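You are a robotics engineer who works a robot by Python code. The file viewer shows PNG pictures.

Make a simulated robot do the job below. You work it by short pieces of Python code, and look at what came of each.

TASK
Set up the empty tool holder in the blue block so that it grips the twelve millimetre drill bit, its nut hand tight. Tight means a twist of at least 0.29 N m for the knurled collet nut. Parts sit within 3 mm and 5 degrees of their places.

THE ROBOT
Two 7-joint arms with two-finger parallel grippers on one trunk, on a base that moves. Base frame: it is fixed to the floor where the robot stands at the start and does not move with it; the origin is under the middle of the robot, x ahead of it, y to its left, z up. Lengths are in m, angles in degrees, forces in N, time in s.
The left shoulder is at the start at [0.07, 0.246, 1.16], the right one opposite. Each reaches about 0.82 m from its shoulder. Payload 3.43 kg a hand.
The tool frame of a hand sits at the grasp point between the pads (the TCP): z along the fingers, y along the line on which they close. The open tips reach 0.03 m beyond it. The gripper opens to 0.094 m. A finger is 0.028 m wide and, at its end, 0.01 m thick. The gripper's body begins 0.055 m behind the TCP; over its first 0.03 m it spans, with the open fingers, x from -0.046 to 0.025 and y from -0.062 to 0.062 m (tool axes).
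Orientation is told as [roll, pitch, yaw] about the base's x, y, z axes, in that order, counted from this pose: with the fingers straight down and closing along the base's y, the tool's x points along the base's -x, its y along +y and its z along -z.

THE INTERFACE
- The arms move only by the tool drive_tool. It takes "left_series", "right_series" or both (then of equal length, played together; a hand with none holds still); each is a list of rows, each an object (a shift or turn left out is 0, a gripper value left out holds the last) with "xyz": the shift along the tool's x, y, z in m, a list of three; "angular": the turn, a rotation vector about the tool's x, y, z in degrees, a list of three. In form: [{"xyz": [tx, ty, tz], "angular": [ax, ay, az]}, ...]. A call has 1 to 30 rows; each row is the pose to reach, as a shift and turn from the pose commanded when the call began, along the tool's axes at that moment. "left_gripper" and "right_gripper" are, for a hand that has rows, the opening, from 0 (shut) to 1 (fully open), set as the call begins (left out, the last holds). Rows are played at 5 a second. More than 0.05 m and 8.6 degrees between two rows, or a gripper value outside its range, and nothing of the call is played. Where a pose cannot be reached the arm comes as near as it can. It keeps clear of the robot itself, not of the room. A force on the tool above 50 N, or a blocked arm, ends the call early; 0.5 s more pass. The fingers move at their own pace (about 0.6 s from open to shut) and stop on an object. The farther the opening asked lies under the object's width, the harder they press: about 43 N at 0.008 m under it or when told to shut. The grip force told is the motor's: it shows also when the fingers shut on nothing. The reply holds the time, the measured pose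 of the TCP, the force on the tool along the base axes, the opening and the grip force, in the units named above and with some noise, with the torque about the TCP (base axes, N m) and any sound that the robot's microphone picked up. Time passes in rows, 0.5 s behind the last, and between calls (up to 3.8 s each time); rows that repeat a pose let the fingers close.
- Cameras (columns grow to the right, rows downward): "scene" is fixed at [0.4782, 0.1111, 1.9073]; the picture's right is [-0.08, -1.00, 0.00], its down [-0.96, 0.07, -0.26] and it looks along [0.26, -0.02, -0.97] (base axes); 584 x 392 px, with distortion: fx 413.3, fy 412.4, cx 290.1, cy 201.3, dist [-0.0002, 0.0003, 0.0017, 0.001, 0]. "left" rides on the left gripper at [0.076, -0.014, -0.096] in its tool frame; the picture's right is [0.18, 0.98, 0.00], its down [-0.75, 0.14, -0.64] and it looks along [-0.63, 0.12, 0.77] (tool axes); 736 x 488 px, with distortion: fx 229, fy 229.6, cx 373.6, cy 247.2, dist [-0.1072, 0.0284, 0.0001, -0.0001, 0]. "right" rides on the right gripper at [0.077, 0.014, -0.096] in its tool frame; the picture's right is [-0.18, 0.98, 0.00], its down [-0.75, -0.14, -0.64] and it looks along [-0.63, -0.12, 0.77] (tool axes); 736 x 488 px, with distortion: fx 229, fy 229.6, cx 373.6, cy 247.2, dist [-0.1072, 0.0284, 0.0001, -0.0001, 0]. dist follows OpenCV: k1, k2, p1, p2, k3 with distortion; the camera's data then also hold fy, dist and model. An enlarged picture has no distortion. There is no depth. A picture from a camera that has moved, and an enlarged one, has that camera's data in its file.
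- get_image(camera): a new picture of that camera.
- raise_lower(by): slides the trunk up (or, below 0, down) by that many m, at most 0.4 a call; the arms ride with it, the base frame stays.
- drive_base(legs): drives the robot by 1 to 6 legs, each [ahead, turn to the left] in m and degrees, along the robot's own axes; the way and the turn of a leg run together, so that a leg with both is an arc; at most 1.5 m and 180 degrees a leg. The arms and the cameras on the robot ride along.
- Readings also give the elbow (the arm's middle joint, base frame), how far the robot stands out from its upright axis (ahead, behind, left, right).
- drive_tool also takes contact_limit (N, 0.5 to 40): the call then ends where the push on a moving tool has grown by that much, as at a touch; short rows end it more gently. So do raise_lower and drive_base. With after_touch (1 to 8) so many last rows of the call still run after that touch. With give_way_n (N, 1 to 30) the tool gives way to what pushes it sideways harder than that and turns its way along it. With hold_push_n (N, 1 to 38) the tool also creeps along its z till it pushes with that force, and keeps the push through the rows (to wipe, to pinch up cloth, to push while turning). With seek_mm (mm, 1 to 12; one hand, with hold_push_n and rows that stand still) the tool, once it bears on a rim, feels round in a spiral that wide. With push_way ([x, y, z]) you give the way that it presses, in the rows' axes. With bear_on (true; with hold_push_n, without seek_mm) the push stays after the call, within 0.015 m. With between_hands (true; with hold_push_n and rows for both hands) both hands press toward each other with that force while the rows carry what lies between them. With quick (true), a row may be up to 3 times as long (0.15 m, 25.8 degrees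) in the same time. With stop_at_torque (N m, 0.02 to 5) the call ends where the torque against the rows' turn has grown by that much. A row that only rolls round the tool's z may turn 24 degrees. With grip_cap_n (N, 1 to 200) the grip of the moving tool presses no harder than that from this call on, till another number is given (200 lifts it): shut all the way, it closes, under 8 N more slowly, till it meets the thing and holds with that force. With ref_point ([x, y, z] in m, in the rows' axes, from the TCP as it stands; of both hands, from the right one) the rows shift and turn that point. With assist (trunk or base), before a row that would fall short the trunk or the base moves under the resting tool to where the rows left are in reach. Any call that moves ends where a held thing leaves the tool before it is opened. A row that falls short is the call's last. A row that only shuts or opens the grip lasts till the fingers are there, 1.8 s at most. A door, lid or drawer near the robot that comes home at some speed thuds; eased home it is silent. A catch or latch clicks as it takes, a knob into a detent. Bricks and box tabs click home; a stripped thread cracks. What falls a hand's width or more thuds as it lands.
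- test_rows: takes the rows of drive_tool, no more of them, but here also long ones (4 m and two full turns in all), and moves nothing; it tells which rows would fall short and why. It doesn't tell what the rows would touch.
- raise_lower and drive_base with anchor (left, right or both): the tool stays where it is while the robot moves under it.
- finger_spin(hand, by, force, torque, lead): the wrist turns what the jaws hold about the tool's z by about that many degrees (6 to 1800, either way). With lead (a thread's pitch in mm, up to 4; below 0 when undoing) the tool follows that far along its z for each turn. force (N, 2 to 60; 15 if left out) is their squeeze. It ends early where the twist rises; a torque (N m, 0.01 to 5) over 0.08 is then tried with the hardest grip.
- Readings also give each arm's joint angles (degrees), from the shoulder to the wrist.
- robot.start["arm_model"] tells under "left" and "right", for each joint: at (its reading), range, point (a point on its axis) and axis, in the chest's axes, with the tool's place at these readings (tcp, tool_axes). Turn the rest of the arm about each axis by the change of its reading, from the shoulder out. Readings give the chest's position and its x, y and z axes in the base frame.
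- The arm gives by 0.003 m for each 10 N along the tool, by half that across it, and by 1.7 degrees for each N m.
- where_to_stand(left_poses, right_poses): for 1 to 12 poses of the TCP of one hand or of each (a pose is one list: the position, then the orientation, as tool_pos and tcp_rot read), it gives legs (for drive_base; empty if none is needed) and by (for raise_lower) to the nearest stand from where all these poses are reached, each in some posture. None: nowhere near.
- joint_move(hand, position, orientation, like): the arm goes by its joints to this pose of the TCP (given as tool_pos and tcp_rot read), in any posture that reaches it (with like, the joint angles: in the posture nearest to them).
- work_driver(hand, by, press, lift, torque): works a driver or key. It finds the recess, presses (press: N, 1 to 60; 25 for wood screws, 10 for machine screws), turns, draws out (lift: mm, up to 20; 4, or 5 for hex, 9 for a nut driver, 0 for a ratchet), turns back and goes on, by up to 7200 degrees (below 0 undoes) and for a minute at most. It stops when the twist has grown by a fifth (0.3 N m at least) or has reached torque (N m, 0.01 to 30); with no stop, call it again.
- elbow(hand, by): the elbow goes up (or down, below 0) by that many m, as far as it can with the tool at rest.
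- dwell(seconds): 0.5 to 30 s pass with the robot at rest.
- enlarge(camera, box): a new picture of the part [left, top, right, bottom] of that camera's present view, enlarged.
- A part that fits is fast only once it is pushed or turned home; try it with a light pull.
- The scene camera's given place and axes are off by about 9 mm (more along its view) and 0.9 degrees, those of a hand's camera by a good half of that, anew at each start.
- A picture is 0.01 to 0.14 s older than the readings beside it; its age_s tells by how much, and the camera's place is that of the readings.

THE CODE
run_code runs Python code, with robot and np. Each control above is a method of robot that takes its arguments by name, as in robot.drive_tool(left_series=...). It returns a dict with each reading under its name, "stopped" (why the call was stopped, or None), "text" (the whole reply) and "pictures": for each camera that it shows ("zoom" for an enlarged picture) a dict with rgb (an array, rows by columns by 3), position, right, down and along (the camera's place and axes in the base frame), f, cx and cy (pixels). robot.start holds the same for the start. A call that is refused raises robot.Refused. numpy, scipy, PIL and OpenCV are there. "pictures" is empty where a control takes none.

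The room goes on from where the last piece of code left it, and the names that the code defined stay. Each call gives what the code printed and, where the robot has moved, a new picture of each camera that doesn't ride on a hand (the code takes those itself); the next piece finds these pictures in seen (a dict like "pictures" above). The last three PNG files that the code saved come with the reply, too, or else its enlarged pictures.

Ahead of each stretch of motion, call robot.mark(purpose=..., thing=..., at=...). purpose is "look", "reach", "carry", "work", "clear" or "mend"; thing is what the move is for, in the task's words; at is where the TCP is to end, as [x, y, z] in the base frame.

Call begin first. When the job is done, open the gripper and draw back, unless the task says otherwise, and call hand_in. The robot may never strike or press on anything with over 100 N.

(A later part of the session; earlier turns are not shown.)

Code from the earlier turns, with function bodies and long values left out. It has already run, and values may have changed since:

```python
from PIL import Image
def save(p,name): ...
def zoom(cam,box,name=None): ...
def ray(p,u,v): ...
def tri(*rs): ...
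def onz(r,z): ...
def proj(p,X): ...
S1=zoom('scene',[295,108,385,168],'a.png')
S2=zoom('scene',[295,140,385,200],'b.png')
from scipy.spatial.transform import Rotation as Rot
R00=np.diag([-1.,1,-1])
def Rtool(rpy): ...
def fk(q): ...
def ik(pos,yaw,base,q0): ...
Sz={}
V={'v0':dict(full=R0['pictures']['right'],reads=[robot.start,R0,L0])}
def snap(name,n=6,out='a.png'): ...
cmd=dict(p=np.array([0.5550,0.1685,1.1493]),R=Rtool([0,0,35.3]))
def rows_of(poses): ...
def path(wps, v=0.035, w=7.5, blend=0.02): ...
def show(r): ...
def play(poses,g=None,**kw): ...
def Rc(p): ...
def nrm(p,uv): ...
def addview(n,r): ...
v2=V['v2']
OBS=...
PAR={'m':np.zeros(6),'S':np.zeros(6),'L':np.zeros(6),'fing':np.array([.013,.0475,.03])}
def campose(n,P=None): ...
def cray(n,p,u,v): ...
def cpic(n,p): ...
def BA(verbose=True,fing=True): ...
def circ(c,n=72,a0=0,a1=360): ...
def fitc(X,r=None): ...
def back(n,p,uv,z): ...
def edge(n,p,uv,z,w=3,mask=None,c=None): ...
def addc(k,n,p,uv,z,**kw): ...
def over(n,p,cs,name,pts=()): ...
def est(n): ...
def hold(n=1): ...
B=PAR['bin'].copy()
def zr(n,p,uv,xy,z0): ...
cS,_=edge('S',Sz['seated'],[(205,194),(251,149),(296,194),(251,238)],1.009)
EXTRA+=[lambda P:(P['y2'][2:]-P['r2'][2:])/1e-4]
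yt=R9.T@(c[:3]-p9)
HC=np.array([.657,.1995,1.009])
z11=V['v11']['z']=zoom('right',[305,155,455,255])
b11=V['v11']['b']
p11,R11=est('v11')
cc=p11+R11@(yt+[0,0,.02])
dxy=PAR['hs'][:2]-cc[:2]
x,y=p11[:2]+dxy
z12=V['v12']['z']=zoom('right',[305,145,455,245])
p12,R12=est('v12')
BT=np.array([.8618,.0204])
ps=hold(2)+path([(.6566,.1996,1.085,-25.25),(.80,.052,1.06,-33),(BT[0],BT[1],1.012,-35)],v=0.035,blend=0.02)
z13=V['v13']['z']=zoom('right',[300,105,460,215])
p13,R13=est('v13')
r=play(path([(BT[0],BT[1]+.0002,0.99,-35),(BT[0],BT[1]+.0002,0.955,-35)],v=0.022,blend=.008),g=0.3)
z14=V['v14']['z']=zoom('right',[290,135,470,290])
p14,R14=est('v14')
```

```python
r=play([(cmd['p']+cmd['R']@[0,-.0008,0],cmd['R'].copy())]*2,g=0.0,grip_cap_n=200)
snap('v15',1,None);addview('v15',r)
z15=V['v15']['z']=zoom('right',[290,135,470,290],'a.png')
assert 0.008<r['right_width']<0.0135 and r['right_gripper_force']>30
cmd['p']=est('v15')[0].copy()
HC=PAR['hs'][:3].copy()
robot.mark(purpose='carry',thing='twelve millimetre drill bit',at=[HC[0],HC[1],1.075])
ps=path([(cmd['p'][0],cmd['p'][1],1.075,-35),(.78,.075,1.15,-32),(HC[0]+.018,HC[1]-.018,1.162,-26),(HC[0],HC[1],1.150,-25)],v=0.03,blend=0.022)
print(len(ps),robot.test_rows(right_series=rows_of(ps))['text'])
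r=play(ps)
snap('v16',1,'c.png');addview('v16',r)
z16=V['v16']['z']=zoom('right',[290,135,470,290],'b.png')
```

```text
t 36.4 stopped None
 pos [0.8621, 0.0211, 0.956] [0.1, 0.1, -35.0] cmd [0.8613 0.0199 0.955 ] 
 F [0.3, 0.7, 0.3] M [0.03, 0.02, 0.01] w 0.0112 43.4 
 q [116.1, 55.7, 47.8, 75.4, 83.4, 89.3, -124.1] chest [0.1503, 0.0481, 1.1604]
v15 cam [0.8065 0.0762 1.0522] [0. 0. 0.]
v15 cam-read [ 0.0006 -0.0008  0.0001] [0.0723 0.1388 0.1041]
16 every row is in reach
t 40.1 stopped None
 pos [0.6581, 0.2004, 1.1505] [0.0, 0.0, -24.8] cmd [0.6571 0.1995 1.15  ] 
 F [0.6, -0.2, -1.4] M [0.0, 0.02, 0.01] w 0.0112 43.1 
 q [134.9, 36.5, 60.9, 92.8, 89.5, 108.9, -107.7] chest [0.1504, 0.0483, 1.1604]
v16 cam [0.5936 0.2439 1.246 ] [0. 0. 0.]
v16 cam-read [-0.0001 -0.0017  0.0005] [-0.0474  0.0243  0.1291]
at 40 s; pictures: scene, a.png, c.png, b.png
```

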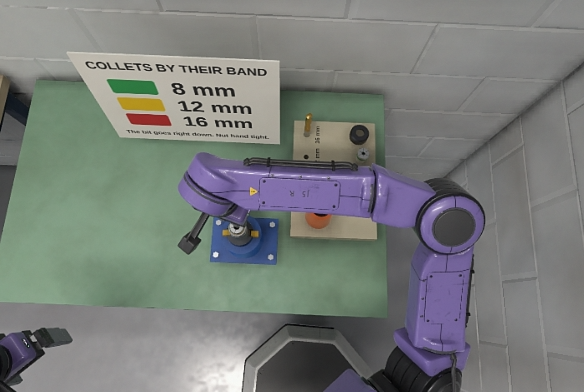

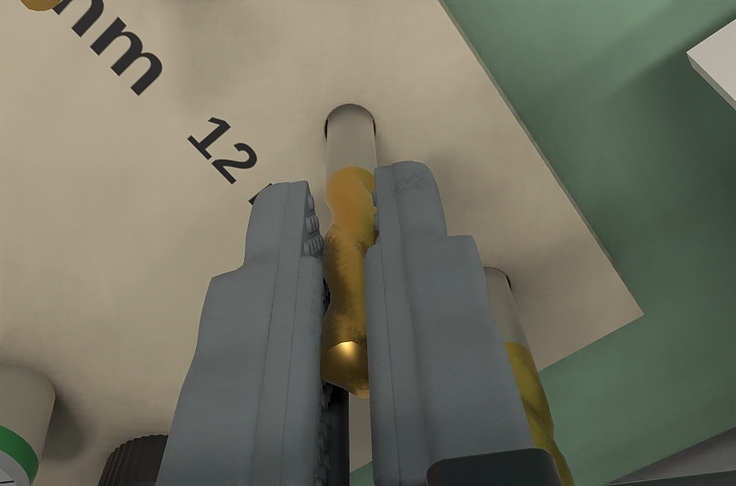

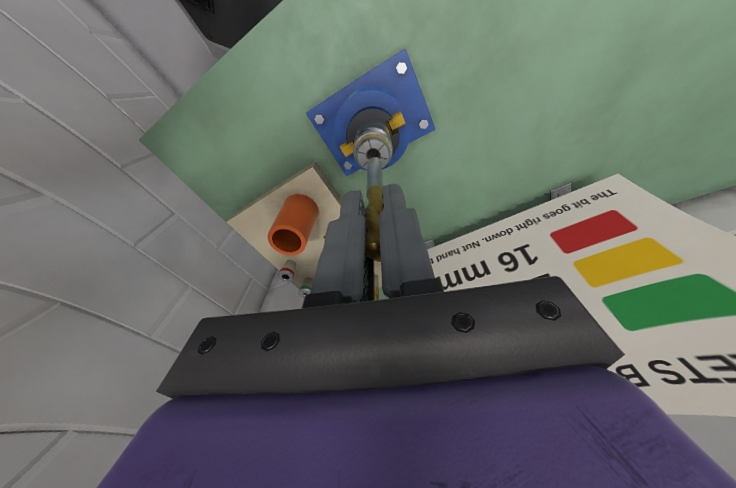

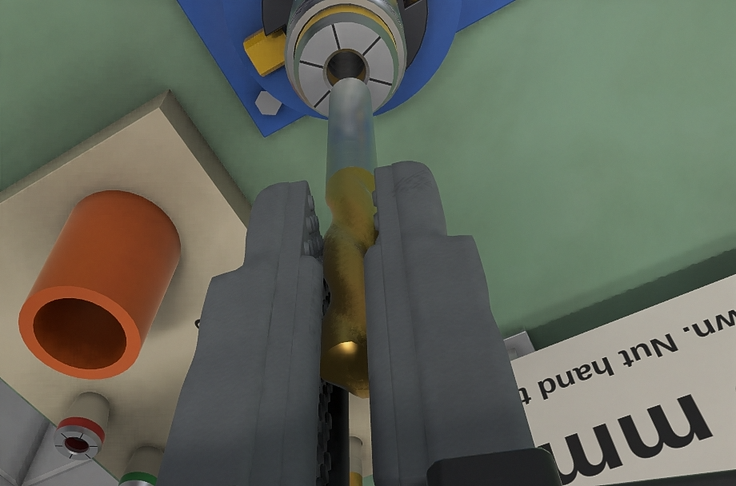

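```python
b16=V['v16']['b']=zoom('right',[280,50,470,180])
t16=V['v16']['t']=zoom('right',[315,120,435,200])
q=cpic('v16',b16)
def blob(p,uv,rad=22):
    im=p['rgb'].astype(float);u,v=int(uv[0]),int(uv[1]);w=im[v-rad:v+rad,u-rad:u+rad]
    m=(w[:,:,0]>0.8*w[:,:,2])&(w[:,:,0]>80);yy,xx=np.nonzero(m);return xx.mean()+u-rad,yy.mean()+v-rad
for k in('boltNR','boltNL','boltFL','boltFR'):
    u=proj(q,PAR[k])[0];bb=blob(b16,u,30 if k!='boltFR' else 18);print(k,u,bb);OBS[k].append(('v16',b16,*bb))
addc('ct','S',Sz['col'],None,1.021,c=np.r_[HC[:2],1.021,.0145])
addc('ct','v16',t16,None,1.021,c=np.r_[HC[:2],1.021,.0145],w=6)
addc('bout','v16',b16,None,B[2],c=PAR['bout'].copy(),mask=lambda u,v:v<380,w=4)
EXTRA+=[lambda P:(P['ct'][3]-P['y2'][3])/5e-5]
BA(['m','v16','hs','ct','bout'])
p15,R15=est('v15');p16,R16=est('v16')
# bit axis in tool from rack hole in v15
c,e=fitc(back('v15',z15,[(324,130),(330,112),(350,103),(370,112),(376,130)],.868));print('hole',c,e)
hb=R15.T@(c[:3]-p15);print('hole in tool',hb)
ctt=R16.T@(PAR['ct'][:3]-p16);print('collet in tool',ctt,p16,Rot.from_matrix(R16@R00.T).as_euler('xyz',degrees=True))
over('v16',t16,[PAR['ct'],np.r_[p16+R16@[hb[0],hb[1],.108],.006],np.r_[p16+R16@[hb[0],hb[1],.0515],.006]],'a.png')
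Image.fromarray(t16['rgb'][90:430,230:490]).resize((780,1020),Image.BICUBIC).save('b.png')
```

```text
boltNR [178.1172 272.2892] (np.float64(172.55136268343816), np.float64(273.8658280922432))
boltNL [464.2654  81.0859] (np.float64(461.10218408736347), np.float64(79.02418096723869))
boltFL [536.8906 291.0079] (np.float64(537.3695408734602), np.float64(289.7592385218365))
boltFR [277.8229 436.2389] (np.float64(275.2560975609756), np.float64(435.9207317073171))
S circle [0.6575 0.1995 1.021  0.0145] n 88 rms 0.065
v16 circle [0.6569 0.1991 1.021  0.0145] n 70 rms 0.032
v16 circle [0.656  0.1983 0.9344 0.048 ] n 44 rms 0.062
m [-0.0089 -0.0034  0.0068 -0.008   0.0079 -0.0005] sd [0.5 0.2 1.2 1.  1.  1.3]
bout [0.6567 0.1987 0.9349 0.048 ] sd [0.5 0.3 1.3 0.1]
hs [0.6569 0.1995 1.01   0.0165] sd [0.6 0.4 1.6 0.1]
ct [0.6574 0.1995 1.0212 0.0145] sd [0.6 0.4 1.6 0.1]
v16 [ 0.0006  0.0002 -0.0004  0.0006 -0.0005 -0.0004] sd [0.3 0.3 0.4 0.9 0.9 0.9]
cost 58.200424850782845 [('boltNR', 'v16', np.float64(4.3)), ('boltFL', 'v16', np.float64(2.4))]
hole [0.862  0.0204 0.868  0.0068] [-0.0137  0.0267 -0.0189  0.002   0.0044]
hole in tool [-0.0009 -0.0003  0.0879]
collet in tool [ 0.0007 -0.0008  0.1287] [0.6584 0.1999 1.1499] [  0.0689  -0.0008 -24.8875]
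at 40 s; pictures: a.png, b.png
```

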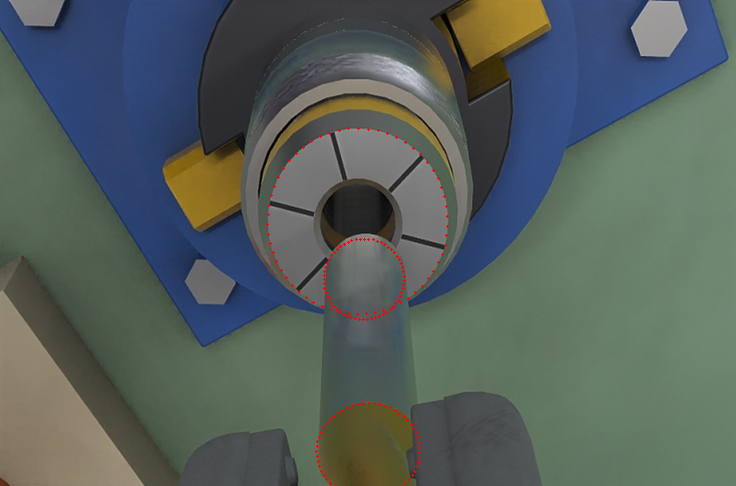

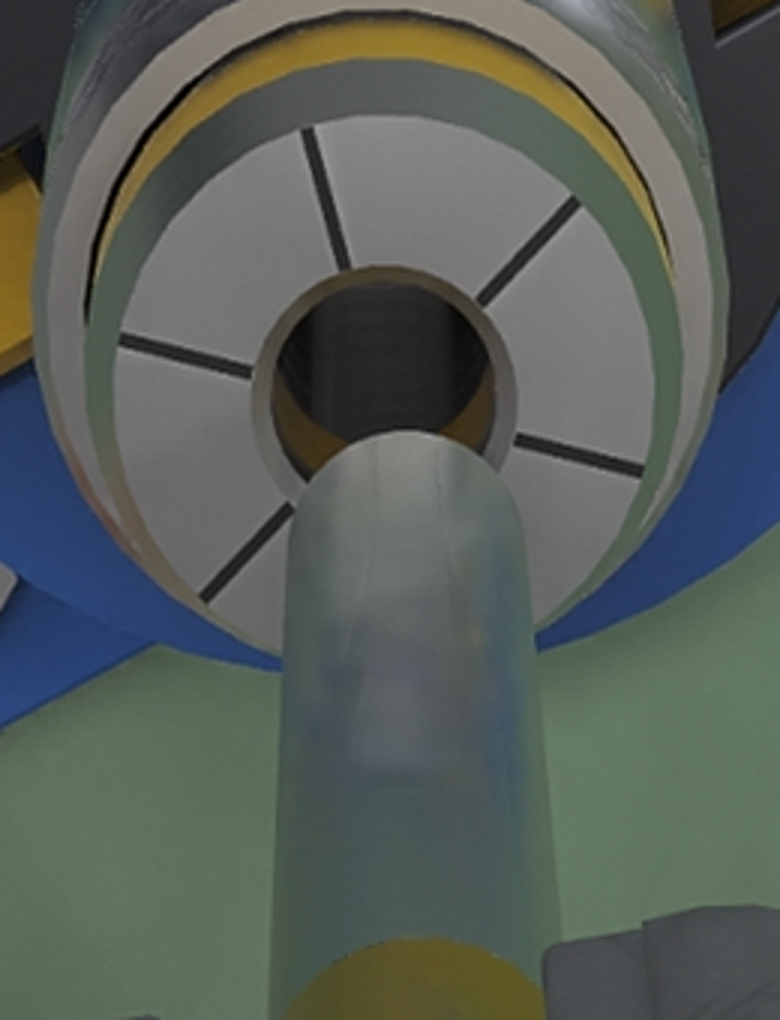

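```python
for k in('boltNR','boltFL'): OBS[k].pop()
BA(['v16','ct']);p16,R16=est('v16')
ctt=R16.T@(PAR['ct'][:3]-p16);print(ctt)
cmd['p']=p16.copy();cmd['R']=Rtool([0,0,-25])
t=p16+R16@[ctt[0]-hb[0],ctt[1]-hb[1],0.013]
r=play(path([(*t,-25)],v=0.012))
snap('v17',1,None);addview('v17',r)
t17=V['v17']['t']=zoom('right',[315,120,435,200])
p17,R17=est('v17')
c,_=edge('v17',t17,None,PAR['ct'][2],c=PAR['ct'].copy(),w=7);ctt=R17.T@(c[:3]-p17);print(ctt,hb)
over('v17',t17,[c,np.r_[p17+R17@[hb[0],hb[1],.111],.006],np.r_[p17+R17@[hb[0],hb[1],ctt[2]],.006]],'a.png');save(t17,'b.png')
```

```text
ct [0.6574 0.1995 1.0215 0.0145] sd [0.6 0.4 1.6 0.1]
v16 [ 0.0006  0.0002 -0.      0.0005 -0.0007 -0.0001] sd [0.3 0.3 0.4 0.9 0.9 0.9]
cost 47.99844365109719 []
[ 0.0007 -0.0009  0.1287]
t 41.2 stopped None
 pos [0.655, 0.1999, 1.1377] [0.0, 0.0, -24.8] cmd [0.6567 0.2    1.1372] 
 F [-0.3, -0.1, -0.5] M [-0.02, -0.01, 0.03] w 0.0112 42.8 
 q [133.8, 37.3, 60.9, 94.6, 89.3, 107.0, -105.8] chest [0.1503, 0.0482, 1.1604]
v17 cam [0.5908 0.2447 1.2331] [0. 0. 0.]
v17 cam-read [ 0.0002 -0.0001  0.0007] [-0.2218  0.0673  0.1457]
v17 circle [0.6566 0.1999 1.0215 0.0145] n 74 rms 0.039
[-0.0016  0.0005  0.1158] [-0.0009 -0.0003  0.0879]
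at 41 s; pictures: scene, a.png, b.png
```

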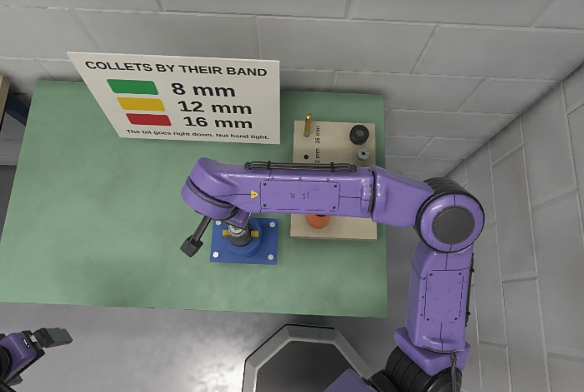

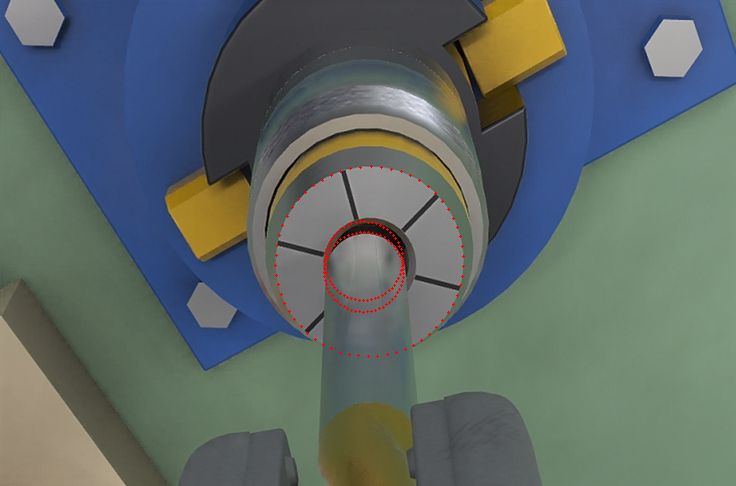

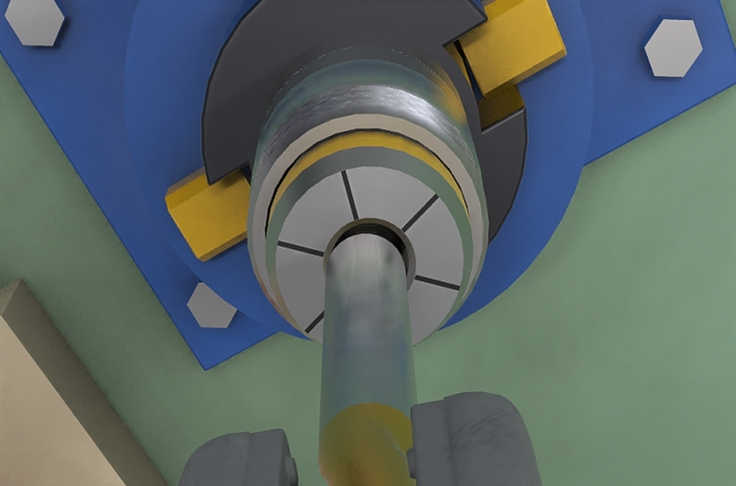

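```python
t=cmd['p']+cmd['R']@[-.0005,.0006,0]
ps=path([(t[0],t[1],t[2]-.003,-25),(t[0],t[1],1.068,-25)],v=0.005,blend=0.001);print(len(ps))
r=play(ps,contact_limit=8)
snap('v18',1,'c.png');addview('v18',r)
t18=V['v18']['t']=zoom('right',[290,100,470,290],'a.png')
```

```text
16
time: 44.7
left_tool_pos: [0.4307, 0.5542, 1.1344]
left_tcp_rot: [0.1, 0.0, 35.5]
left_ft_force: [0.9, 0.3, -0.4]
left_moment: [-0.03, 0.02, 0.0]
left_width: 0.0941
left_gripper_force: 0.0
left_joint angles: [158.7, 7.3, 5.8, 90.7, 13.8, -81.5, 29.6]
left_elbow: [0.1514, 0.3925, 1.4179]
right_tool_pos: [0.6561, 0.2004, 1.0812]
right_tcp_rot: [0.0, 0.0, -25.0]
right_ft_force: [0.0, 0.5, 1.2]
right_moment: [0.05, -0.03, 0.0]
right_width: 0.0112
right_gripper_force: 43.1
right_joint angles: [128.6, 39.1, 60.1, 99.0, 87.6, 99.5, -99.9]
right_elbow: [0.6049, -0.1299, 1.3002]
right joints allow a turn about the tool's z of: [270.0, -70.0]
trunk travel left (down, up): [-0.741, 0.099]
robot x, y, heading: [0.1528, 0.0461, 35.5]
stands out: [0.58, 0.272, 0.335, 0.487]
chest position: [0.1502, 0.048, 1.1603]
chest axes: [[0.8148, 0.5798, 0.0], [-0.5798, 0.8148, 0.0], [0.0, 0.0, 1.0]]
stopped in row 15 (right hand): the force on the tool changed by as much as was asked; the commanded pose now lies on the row's line, as far along as the tool got
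t 44.7 stopped stopped in row 15 (right hand): the force on the tool changed by as much as was asked; the commanded pose now lies on the row's line, as far along as the tool got
 pos [0.6561, 0.2004, 1.0812] [0.0, 0.0, -25.0] cmd [0.6561 0.2004 1.0812] 
 F [0.0, 0.5, 1.2] M [0.05, -0.03, 0.0] w 0.0112 43.1 
 q [128.6, 39.1, 60.1, 99.0, 87.6, 99.5, -99.9] chest [0.1502, 0.048, 1.1603]
v18 cam [0.5921 0.2435 1.1769] [0. 0. 0.]
v18 cam-read [-0.0007 -0.0018  0.0004] [-0.0678  0.0845 -0.0572]
at 45 s; pictures: scene, c.png, a.png
```

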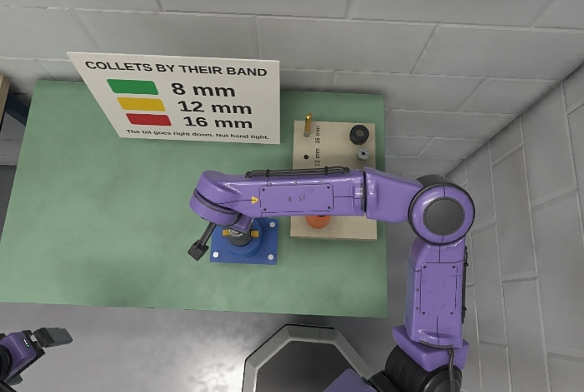

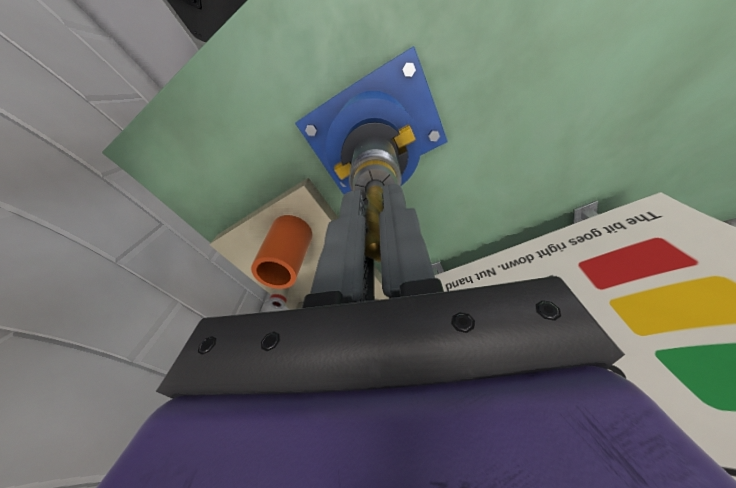

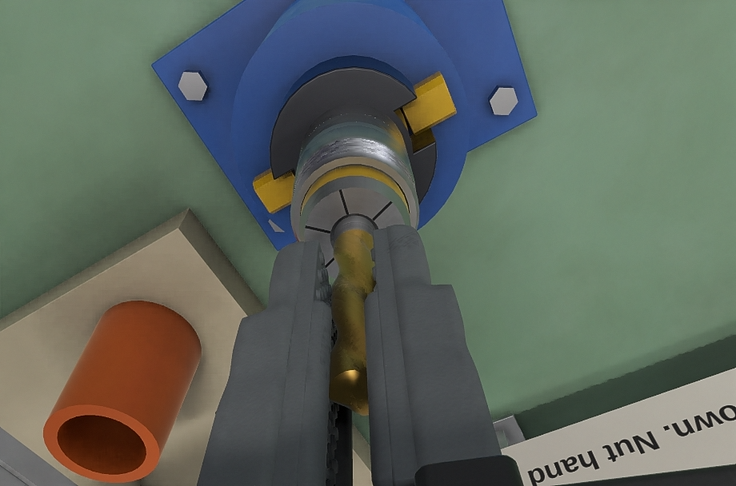

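```python
cmd['p']=est('v18')[0].copy();cmd['R']=Rtool([0,0,-25])
N=np.array([.909,-.1265,.8958])
x,y=cmd['p'][:2]
ps=hold(2)+path([(x,y,1.145,-25),(N[0]-.025,N[1]+.032,1.04,-33),(N[0],N[1],.985,-35),(N[0],N[1],0.948,-35)],v=0.04,blend=0.022)
print(len(ps),robot.test_rows(right_series=rows_of(ps))['text']);print(np.array([p for p,_ in ps]))
robot.mark(purpose='reach',thing='knurled collet nut',at=[N[0],N[1],0.914])
r=play(ps,g=0.72)
snap('v19',1,'c.png');addview('v19',r)
z19=V['v19']['z']=zoom('right',[300,125,460,232])
over('v19',z19,[np.r_[N,.01],np.r_[N[:2],.868,.025]],'a.png')
Sz['bit']=zoom('scene',[196,196,292,260],'b.png')
```

```text
18 every row is in reach
[[ 0.656   0.1994  1.081 ]
 [ 0.656   0.1994  1.081 ]
 [ 0.656   0.1994  1.0935]
 [ 0.656   0.1994  1.1237]
 [ 0.6667  0.1857  1.1399]
 [ 0.6897  0.156   1.1295]
 [ 0.7128  0.1262  1.1188]
 [ 0.736   0.0964  1.1082]
 [ 0.7591  0.0666  1.0975]
 [ 0.7822  0.0368  1.0869]
 [ 0.8053  0.0069  1.0762]
 [ 0.8284 -0.0229  1.0656]
 [ 0.8516 -0.0527  1.0549]
 [ 0.8746 -0.0824  1.0441]
 [ 0.8926 -0.1055  1.0212]
 [ 0.9058 -0.1224  0.989 ]
 [ 0.909  -0.1265  0.9605]
 [ 0.909  -0.1265  0.948 ]]
t 49.2 stopped None
 pos [0.9101, -0.1254, 0.9469] [0.2, 0.2, -34.9] cmd [ 0.909  -0.1265  0.948 ] 
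 F [0.4, 0.2, 0.2] M [0.04, -0.01, 0.03] w 0.0683 0.1 
 q [119.5, 65.3, 40.1, 63.8, 84.8, 90.1, -145.8] chest [0.1503, 0.048, 1.1604]
v19 cam [ 0.8538 -0.0728  1.0429] [0. 0. 0.]
v19 cam-read [-0.0003 -0.0032  0.0003] [0.1358 0.018  0.1603]
at 49 s; pictures: scene, c.png, a.png, b.png
```

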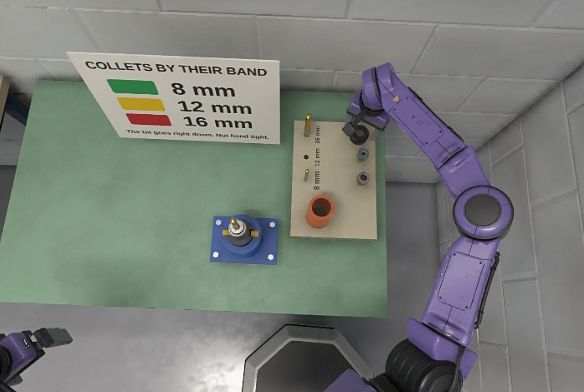

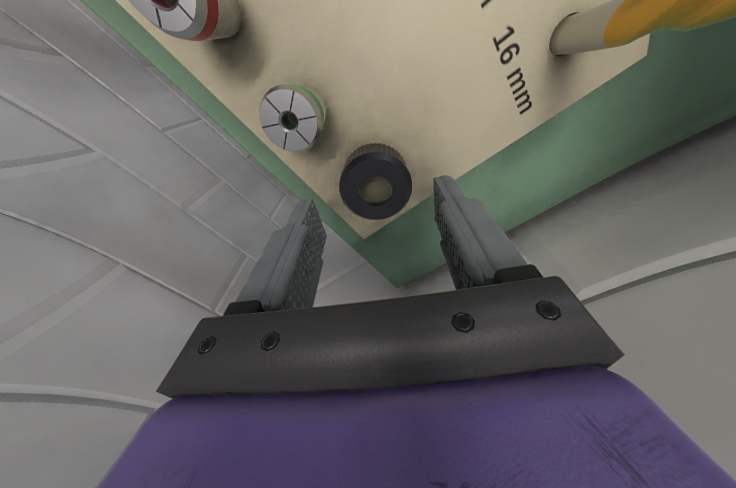

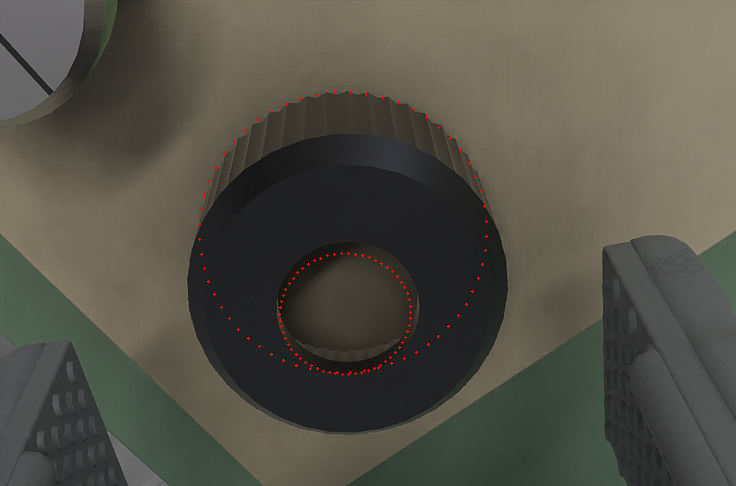

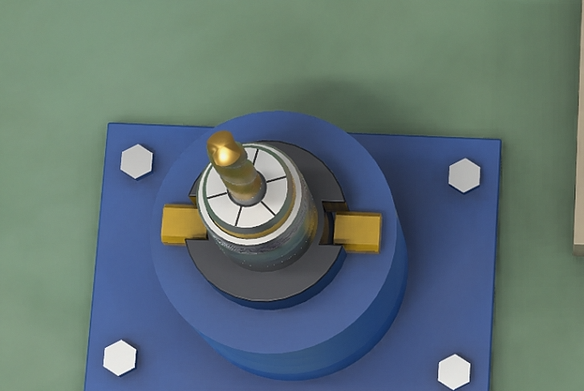

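```python
g19=V['v19']['g']=zoom('right',[230,75,360,165])
cg=np.r_[PAR['gcol'][:2],.9105,.0145]
addc('g2','v19',g19,None,.9105,c=cg,w=9);addc('g2','S',S2,None,.9105,c=cg);addc('g2','v2',v2['tray'],None,.9105,c=cg,w=2)
EXTRA+=[lambda P:(P['y2'][2:]-P['g2'][2:])/1e-4]
addc('nh','v19',z19,[(277,310),(348,242),(419,305),(348,375)],.895)
addc('nh','S',S1,[(396,161),(421,136),(447,161),(421,186)],.895)
addc('nh','v2',v2['tray'],[(548,406),(570,390),(591,404),(570,421)],.895)
BA(['m','v19','nh','g2','trayNR'])
nh=PAR['nh']
print('top face',zr('v19',z19,[(350,165),(280,181),(430,187),(215,250),(350,431),(260,400),(470,370)],nh[:2],.895))
print('chamfer low',zr('v19',z19,[(345,134),(260,156),(440,158),(188,285),(508,285)],nh[:2],.89))
print('foot',fitc(back('v19',z19,[(347,91),(285,103),(240,135),(425,115),(463,153)],.868))[0])
print('cap underside',[(z,round(np.linalg.norm(back('v19',z19,[(348,362)],z)[0,:2]-nh[:2]),4)) for z in [.893,.892,.891,.89,.889,.888]])
p19,R19=est('v19');print(p19,R19.T@(nh[:3]-p19),Rot.from_matrix(R19@R00.T).as_euler('xyz',degrees=True))
print('bit tip',tri(cray('S',Sz['bit'],222,148),(np.r_[PAR['ct'][:2],0],np.array([0,0,1.]))))
Image.fromarray(np.clip(z19['rgb'].astype(float)*2.6,0,255).astype(np.uint8)).save('a.png')
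```

```text
v19 circle [ 0.8445 -0.1238  0.9105  0.0145] n 85 rms 0.031
S circle [ 0.845  -0.1242  0.9105  0.0145] n 82 rms 0.083
v2 circle [ 0.845  -0.1242  0.9105  0.0145] n 80 rms 0.085
v19 circle [ 0.9089 -0.1258  0.895   0.0109] n 79 rms 0.032
S circle [ 0.9095 -0.1265  0.895   0.0109] n 76 rms 0.076
v2 circle [ 0.9092 -0.1261  0.895   0.0109] n 84 rms 0.136
m [-0.009  -0.0034  0.0068 -0.0079  0.0079 -0.0006] sd [0.5 0.2 1.2 1.  0.9 1.1]
trayNR [ 0.6269 -0.1377  0.8681] sd [0.4 0.4 1.3]
g2 [ 0.8448 -0.124   0.9108  0.0145] sd [0.5 0.5 1.3 0. ]
nh [ 0.9092 -0.1261  0.8949  0.0109] sd [0.6 0.6 1.4 0.1]
v19 [ 0.0002 -0.0002 -0.     -0.     -0.0001 -0.    ] sd [0.4 0.4 0.4 0.9 0.9 0.9]
cost 51.81841052773642 []
top face (array([0.8946, 0.0218]), array([-0.09, -0.03,  0.12, -0.05,  0.07, -0.52,  0.5 ]))
chamfer low (array([0.8907, 0.025 ]), array([-0.23,  0.14,  0.15, -0.17,  0.11]))
foot [ 0.9091 -0.1264  0.868   0.0248]
cap underside [(0.893, np.float64(0.0099)), (0.892, np.float64(0.0104)), (0.891, np.float64(0.011)), (0.89, np.float64(0.0115)), (0.889, np.float64(0.012)), (0.888, np.float64(0.0126))]
[ 0.9096 -0.127   0.9467] [0.0006 0.0004 0.0518] [  0.1321   0.2055 -34.9806]
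bit tip (array([0.6573, 0.1996, 1.0885]), [np.float64(0.00016996597974288638), np.float64(0.00016996597974278693)])
at 49 s; pictures: a.png
```

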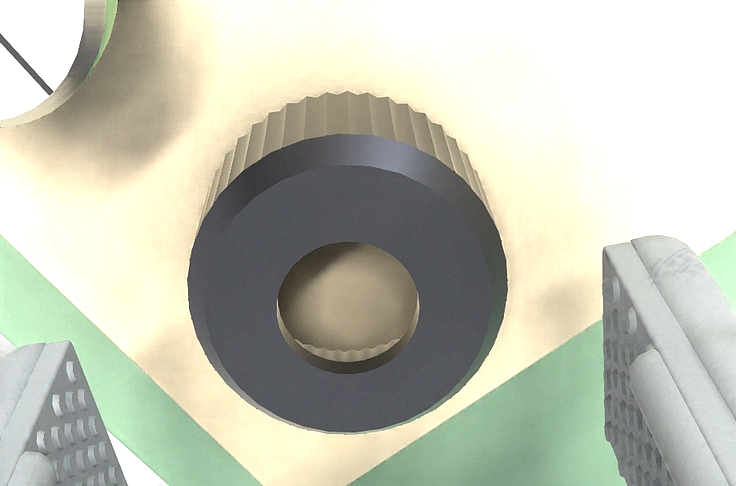

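```python
cmd['p']=p19.copy();cmd['R']=R19.copy()
r=play(path([(nh[0],nh[1],nh[2]+.0168,-35)],v=0.018),g=0.64)
snap('v20',1,None);addview('v20',r)
z20=V['v20']['z']=zoom('right',[285,150,475,275])
c,_=edge('v20',z20,None,nh[2],c=nh.copy(),w=10);p20,R20=est('v20');nt=R20.T@(c[:3]-p20);print('in tool',nt)
over('v20',z20,[c,np.r_[c[:2],.868,.025],np.r_[c[:2],.8908,.025]],'a.png')
```

```text
t 50.4 stopped None
 pos [0.9115, -0.1232, 0.9123] [0.2, 0.3, -34.9] cmd [ 0.9092 -0.1261  0.9117] 
 F [-0.1, 0.2, 0.4] M [-0.01, -0.03, 0.0] w 0.0602 0.0 
 q [113.9, 64.6, 41.3, 62.9, 87.8, 84.8, -144.0] chest [0.1505, 0.0481, 1.1604]
v20 cam [ 0.854  -0.0693  1.0084] [0. 0. 0.]
v20 cam-read [ 0.0014 -0.0025  0.0003] [ 0.127  -0.0374 -0.0634]
v20 circle [ 0.9103 -0.1251  0.8949  0.0109] n 81 rms 0.036
in tool [-0.001  -0.001   0.0172]
at 50 s; pictures: scene, a.png
```

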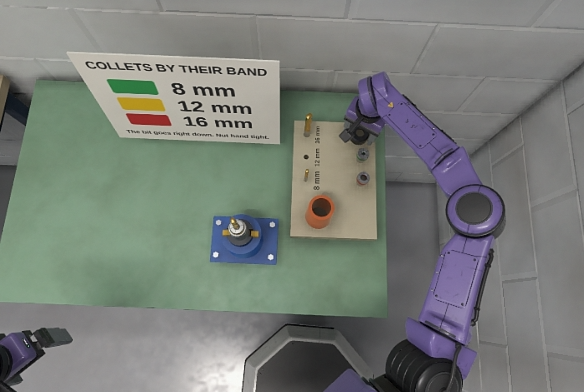

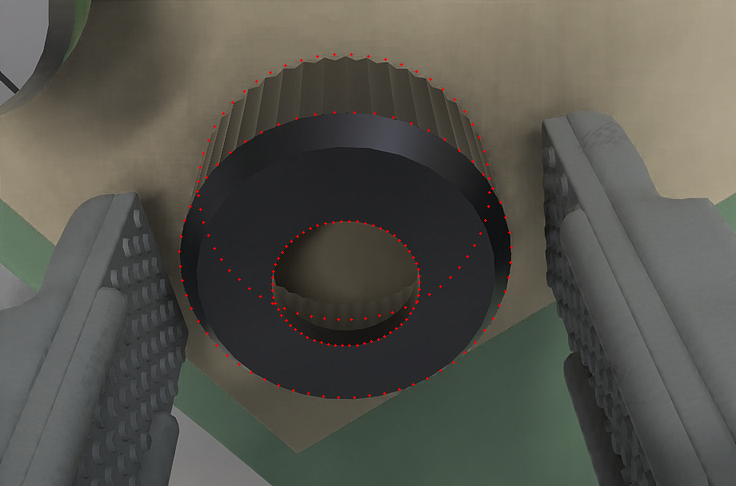

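```python
r=play([(cmd['p']+cmd['R']@[-.0008,-.0006,0],cmd['R'].copy())]*2,g=0.0)
snap('v21',1,None);addview('v21',r)
z21=V['v21']['z']=zoom('right',[285,150,475,275])
c,_=edge('v21',z21,None,nh[2],c=c.copy(),w=10);p21,R21=est('v21');nt=R21.T@(c[:3]-p21);print('in tool',nt)
over('v21',z21,[c,np.r_[c[:2],.868,.025],np.r_[c[:2],.8908,.025]],'a.png')
assert 0.046<r['right_width']<0.052 and r['right_gripper_force']>30 and abs(nt[0])<.0015
CT=PAR['ct'][:3].copy()
cmd['p']=p21.copy();cmd['R']=Rtool([0.05,0.05,-34.95])
robot.mark(purpose='carry',thing='knurled collet nut',at=[CT[0],CT[1],1.052])
ps=path([(p21[0],p21[1],1.01,-35),(.80,.015,1.125,-15),(CT[0]+.035,CT[1]-.045,1.165,15),(CT[0],CT[1],1.152,22)],v=0.036,blend=0.022)
print(len(ps),robot.test_rows(right_series=rows_of(ps))['text'])
r=play(ps)
snap('v22',1,'c.png');addview('v22',r)
z22=V['v22']['z']=zoom('right',[265,95,485,270]);p22,R22=est('v22')
over('v22',z22,[np.r_[p22+R22@nt,.011],np.r_[p22+R22@(nt+[0,0,.027]),.025],PAR['ct'],np.r_[CT[:2],1.09,.006]],'b.png')
```

```text
t 51.4 stopped None
 pos [0.9087, -0.1252, 0.9114] [0.1, 0.2, -34.9] cmd [ 0.9095 -0.127   0.9117] 
 F [-0.5, -0.9, 1.4] M [0.05, -0.01, 0.01] w 0.0488 43.5 
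 q [113.9, 64.7, 41.2, 63.0, 87.7, 84.8, -143.9] chest [0.1503, 0.0481, 1.1604]
v21 cam [ 0.8536 -0.0698  1.0082] [0. 0. 0.]
v21 cam-read [ 0.0002  0.     -0.0005] [ 0.0806 -0.0096 -0.0718]
v21 circle [ 0.909  -0.1255  0.8949  0.0109] n 80 rms 0.034
in tool [-0.0006 -0.0001  0.0167]
18 every row is in reach
t 55.6 stopped None
 pos [0.6583, 0.2014, 1.1502] [-0.3, -0.1, 21.8] cmd [0.6574 0.1995 1.152 ] 
 F [0.2, -0.4, -1.4] M [0.0, 0.01, 0.0] w 0.0488 43.0 
 q [135.8, 35.6, 59.5, 92.4, 90.6, 108.4, -154.7] chest [0.1505, 0.0479, 1.1601]
v22 cam [0.58   0.1846 1.2475] [0. 0. 0.]
v22 cam-read [ 0.0017 -0.0013 -0.0016] [ 0.1138 -0.0583  0.0847]
at 56 s; pictures: scene, a.png, c.png, b.png
```

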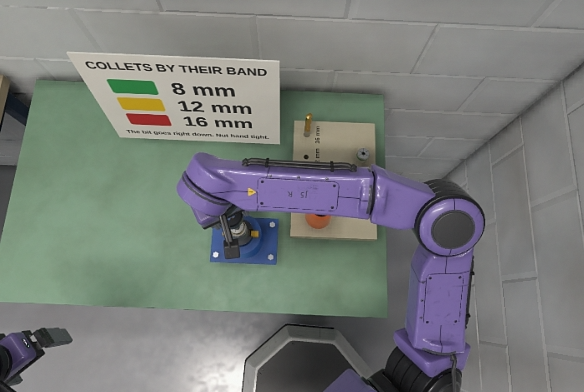

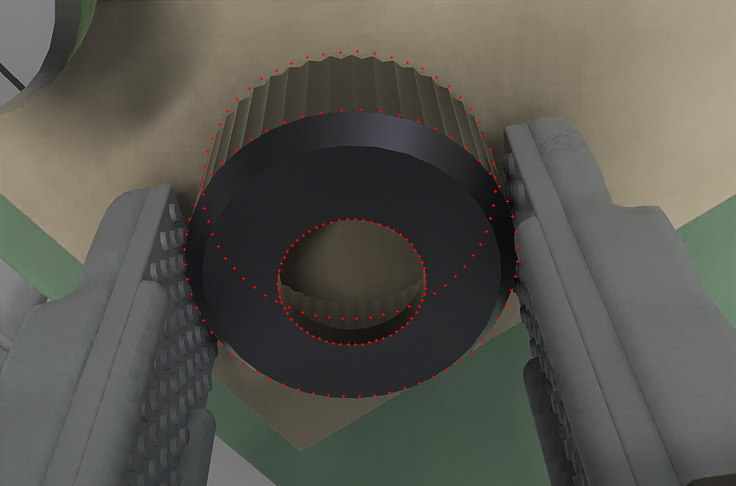

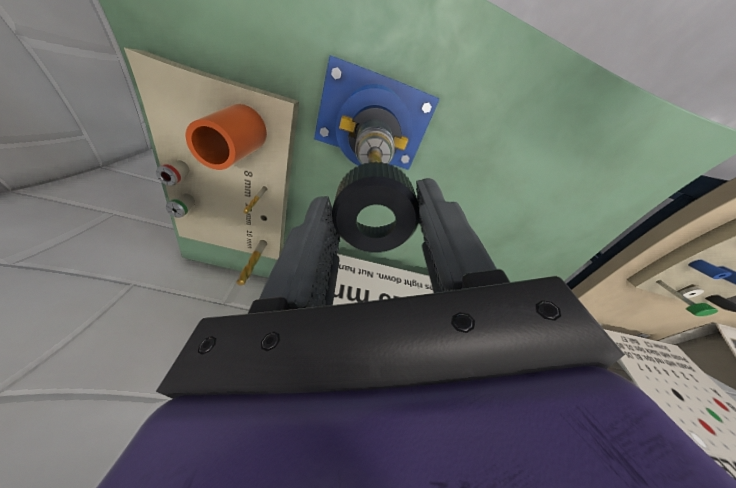

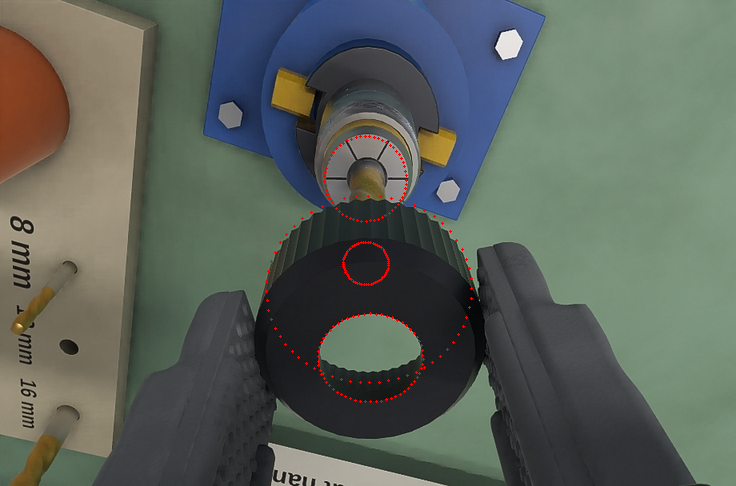

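```python
t22=V['v22']['t']=zoom('right',[315,95,435,175])
c,_=edge('v22',t22,None,CT[2],c=PAR['ct'].copy(),w=7,mask=lambda u,v:v<400);ctt=R22.T@(c[:3]-p22);print(ctt,nt,Rot.from_matrix(R22@R00.T).as_euler('xyz',degrees=True))
assert abs(c[3]-.0145)<3e-4
cmd['p']=p22+(CT-c[:3]);cmd['R']=R22.copy();print(cmd['p'])
Rg=Rtool([0,0,22]);tg=np.r_[(CT[:2]+PAR['hs'][:2])/2,0]-Rg@[nt[0],nt[1],0]
r=play(path([(tg[0],tg[1],1.13,22),(tg[0],tg[1],1.069,22)],v=0.018,blend=.005))
snap('v23',1,'c.png');addview('v23',r)
z23=V['v23']['z']=zoom('right',[270,50,480,190]);p23,R23=est('v23')
over('v23',z23,[PAR['bout'],np.r_[p23+R23@(nt+[0,0,.027]),.025],np.r_[PAR['hs'][:2],.9555,.0315]],'a.png',[PAR[k] for k in('boltNR','boltNL','boltFL','boltFR')])
y23=V['v23']['y']=zoom('right',[270,160,480,300],'b.png')
```

```text
v22 circle [0.6567 0.2    1.0216 0.0145] n 55 rms 0.036
[0.0015 0.0008 0.1294] [-0.0006 -0.0001  0.0167] [-0.3568 -0.1294 21.7578]
[0.6584 0.1999 1.151 ]
t 57.4 stopped None
 pos [0.6554, 0.201, 1.0702] [0.3, 0.0, 22.2] cmd [0.6565 0.1993 1.069 ] 
 F [-0.4, 0.2, -1.4] M [0.01, -0.05, 0.04] w 0.0488 42.8 
 q [128.3, 39.1, 58.7, 99.8, 88.5, 97.0, -145.9] chest [0.1504, 0.048, 1.1601]
v23 cam [0.5779 0.1819 1.1656] [0. 0. 0.]
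v23 cam-read [ 0.0021 -0.002   0.0008] [ 0.0704  0.099  -0.0026]
at 57 s; pictures: scene, c.png, a.png, b.png
```

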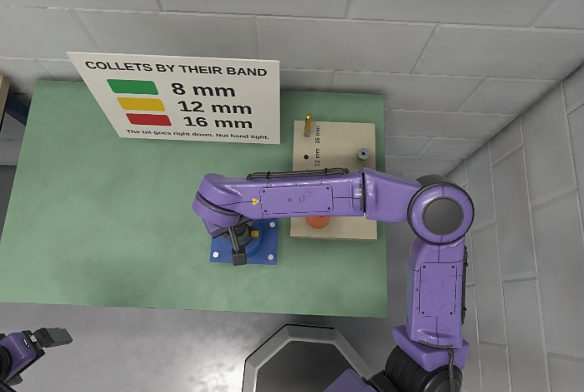

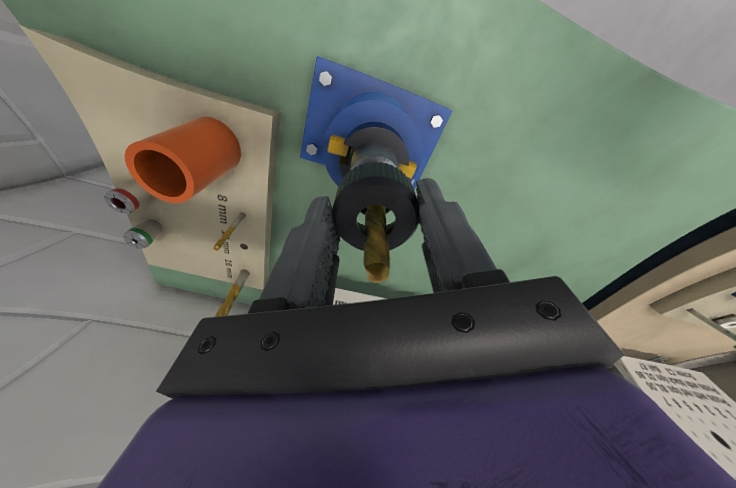

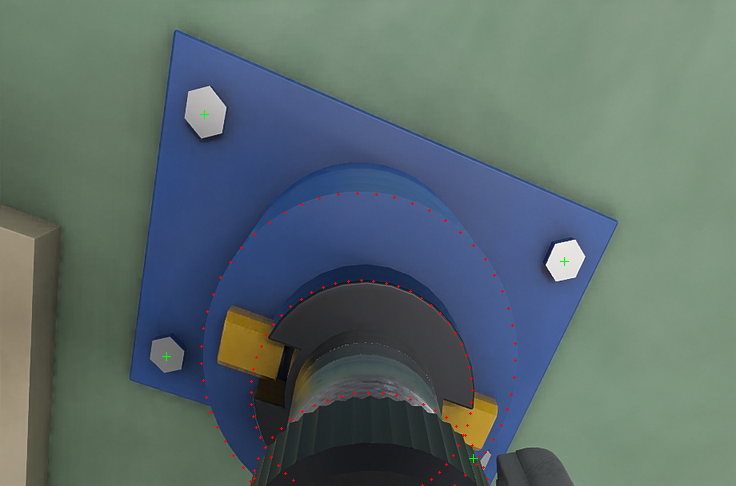

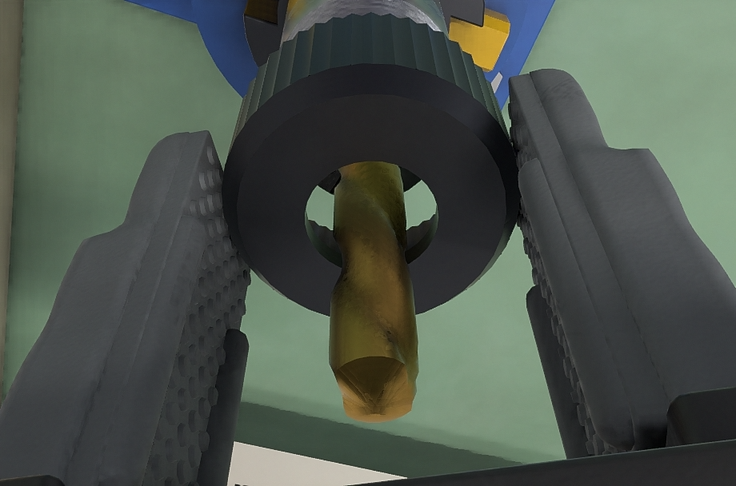

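```python
OBS['boltNR'].append(('v23',z23,205.5,112));OBS['boltNL'].append(('v23',z23,565,261));OBS['boltFR'].append(('v23',z23,167,355))
addc('bout','v23',z23,None,B[2],c=PAR['bout'].copy(),mask=lambda u,v:v<420,w=4)
addc('ct','v22',t22,None,CT[2],c=PAR['ct'].copy(),w=7,mask=lambda u,v:v<400)
OBS['boltNR'].append(('v22',V['v22']['full'],336.5,72.5));OBS['boltNL'].append(('v22',z22,509,45));OBS['boltFR'].append(('v22',z22,230.5,115.5));OBS['boltFL'].append(('v22',z22,449,191))
BA(['m','v23','hs','ct','bout']);p23,R23=est('v23')
AX=(PAR['ct'][:2]+PAR['hs'][:2])/2
nb=p23+R23@(nt+[0,0,.027]);print(p23,nb,AX-nb[:2],Rot.from_matrix(R23@R00.T).as_euler('xyz',degrees=True))
print('tip',tri(cray('v23',y23,376,415),(np.r_[AX,0],np.array([0,0,1.]))))
assert np.linalg.norm(AX-nb[:2])<.003
cmd['p']=p23.copy();cmd['R']=R23.copy()
Rg=Rtool([0.1,0,22]);tg=np.r_[AX,0]-Rg@[nt[0],nt[1],.044];print(tg)
r=play(path([(tg[0],tg[1],1.063,22,.1,0),(tg[0],tg[1],1.042,22,.1,0)],v=0.0035,blend=.001),contact_limit=5)
snap('v24',1,'c.png');addview('v24',r)
z24=V['v24']['z']=zoom('right',[270,50,480,190]);p24,R24=est('v24')
over('v24',z24,[PAR['bout'],np.r_[p24+R24@(nt+[0,0,.027]),.025],np.r_[PAR['hs'][:2],.9555,.0315]],'a.png',[PAR[k] for k in('boltNR','boltNL','boltFL','boltFR')])
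y24=V['v24']['y']=zoom('right',[270,160,480,300],'b.png')
```

```text
v23 circle [0.6564 0.1991 0.9344 0.0482] n 39 rms 0.044
v22 circle [0.6567 0.2    1.0216 0.0145] n 55 rms 0.036
m [-0.0088 -0.0034  0.0065 -0.0078  0.0082 -0.0011] sd [0.4 0.2 1.1 0.9 0.9 1.1]
bout [0.6562 0.1988 0.9353 0.048 ] sd [0.4 0.3 1.2 0.1]
hs [0.6565 0.1995 1.0101 0.0165] sd [0.5 0.3 1.5 0.1]
ct [0.657  0.1995 1.0216 0.0145] sd [0.4 0.3 1.4 0.1]
v23 [ 0.0003 -0.0002 -0.0002 -0.0001 -0.0001  0.0001] sd [0.3 0.3 0.3 0.8 0.8 0.9]
cost 56.34640110304601 []
[0.6551 0.1995 1.0696] [0.6556 0.1998 1.0259] [ 0.0012 -0.0003] [ 0.2549  0.0453 22.2099]
tip (array([0.6568, 0.1996, 1.0947]), [np.float64(7.950107281099725e-05), np.float64(7.950107281093909e-05)])
[0.6562 0.1993 0.044 ]
time: 59.7
left_tool_pos: [0.4313, 0.5538, 1.1351]
left_tcp_rot: [0.1, 0.0, 35.5]
left_ft_force: [0.0, -0.1, -0.5]
left_moment: [0.01, -0.01, 0.02]
left_width: 0.0941
left_gripper_force: 0.0
left_joint angles: [158.8, 7.3, 5.8, 90.7, 13.8, -81.6, 29.6]
left_elbow: [0.1509, 0.3934, 1.4171]
right_tool_pos: [0.6551, 0.1984, 1.051]
right_tcp_rot: [0.0, 0.0, 22.2]
right_ft_force: [-0.7, -2.3, 0.6]
right_moment: [0.0, -0.04, -0.01]
right_width: 0.0488
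right_gripper_force: 42.5
right_joint angles: [126.5, 39.3, 58.1, 100.7, 87.7, 94.8, -144.3]
right_elbow: [0.6085, -0.1285, 1.2907]
right joints allow a turn about the tool's z of: [320.0, -20.0]
trunk travel left (down, up): [-0.741, 0.099]
robot x, y, heading: [0.1528, 0.046, 35.5]
stands out: [0.579, 0.272, 0.335, 0.489]
chest position: [0.1494, 0.0464, 1.1606]
chest axes: [[0.8149, 0.5796, 0.0004], [-0.5796, 0.8149, 0.0004], [-0.0001, -0.0006, 1.0]]
stopped in row 9 (right hand): the force on the tool changed by as much as was asked; the commanded pose now lies on the row's line, as far along as the tool got
t 59.7 stopped stopped in row 9 (right hand): the force on the tool changed by as much as was asked; the commanded pose now lies on the row's line, as far along as the tool got
 pos [0.6551, 0.1984, 1.051] [0.0, 0.0, 22.2] cmd [0.6551 0.1984 1.051 ] 
 F [-0.7, -2.3, 0.6] M [0.0, -0.04, -0.01] w 0.0488 42.5 
 q [126.5, 39.3, 58.1, 100.7, 87.7, 94.8, -144.3] chest [0.1494, 0.0464, 1.1606]
v24 cam [0.5786 0.182  1.1465] [0. 0. 0.]
v24 cam-read [ 0.0001 -0.0003  0.0006] [0.0121 0.0674 0.0343]
at 60 s; pictures: scene, c.png, a.png, b.png
```

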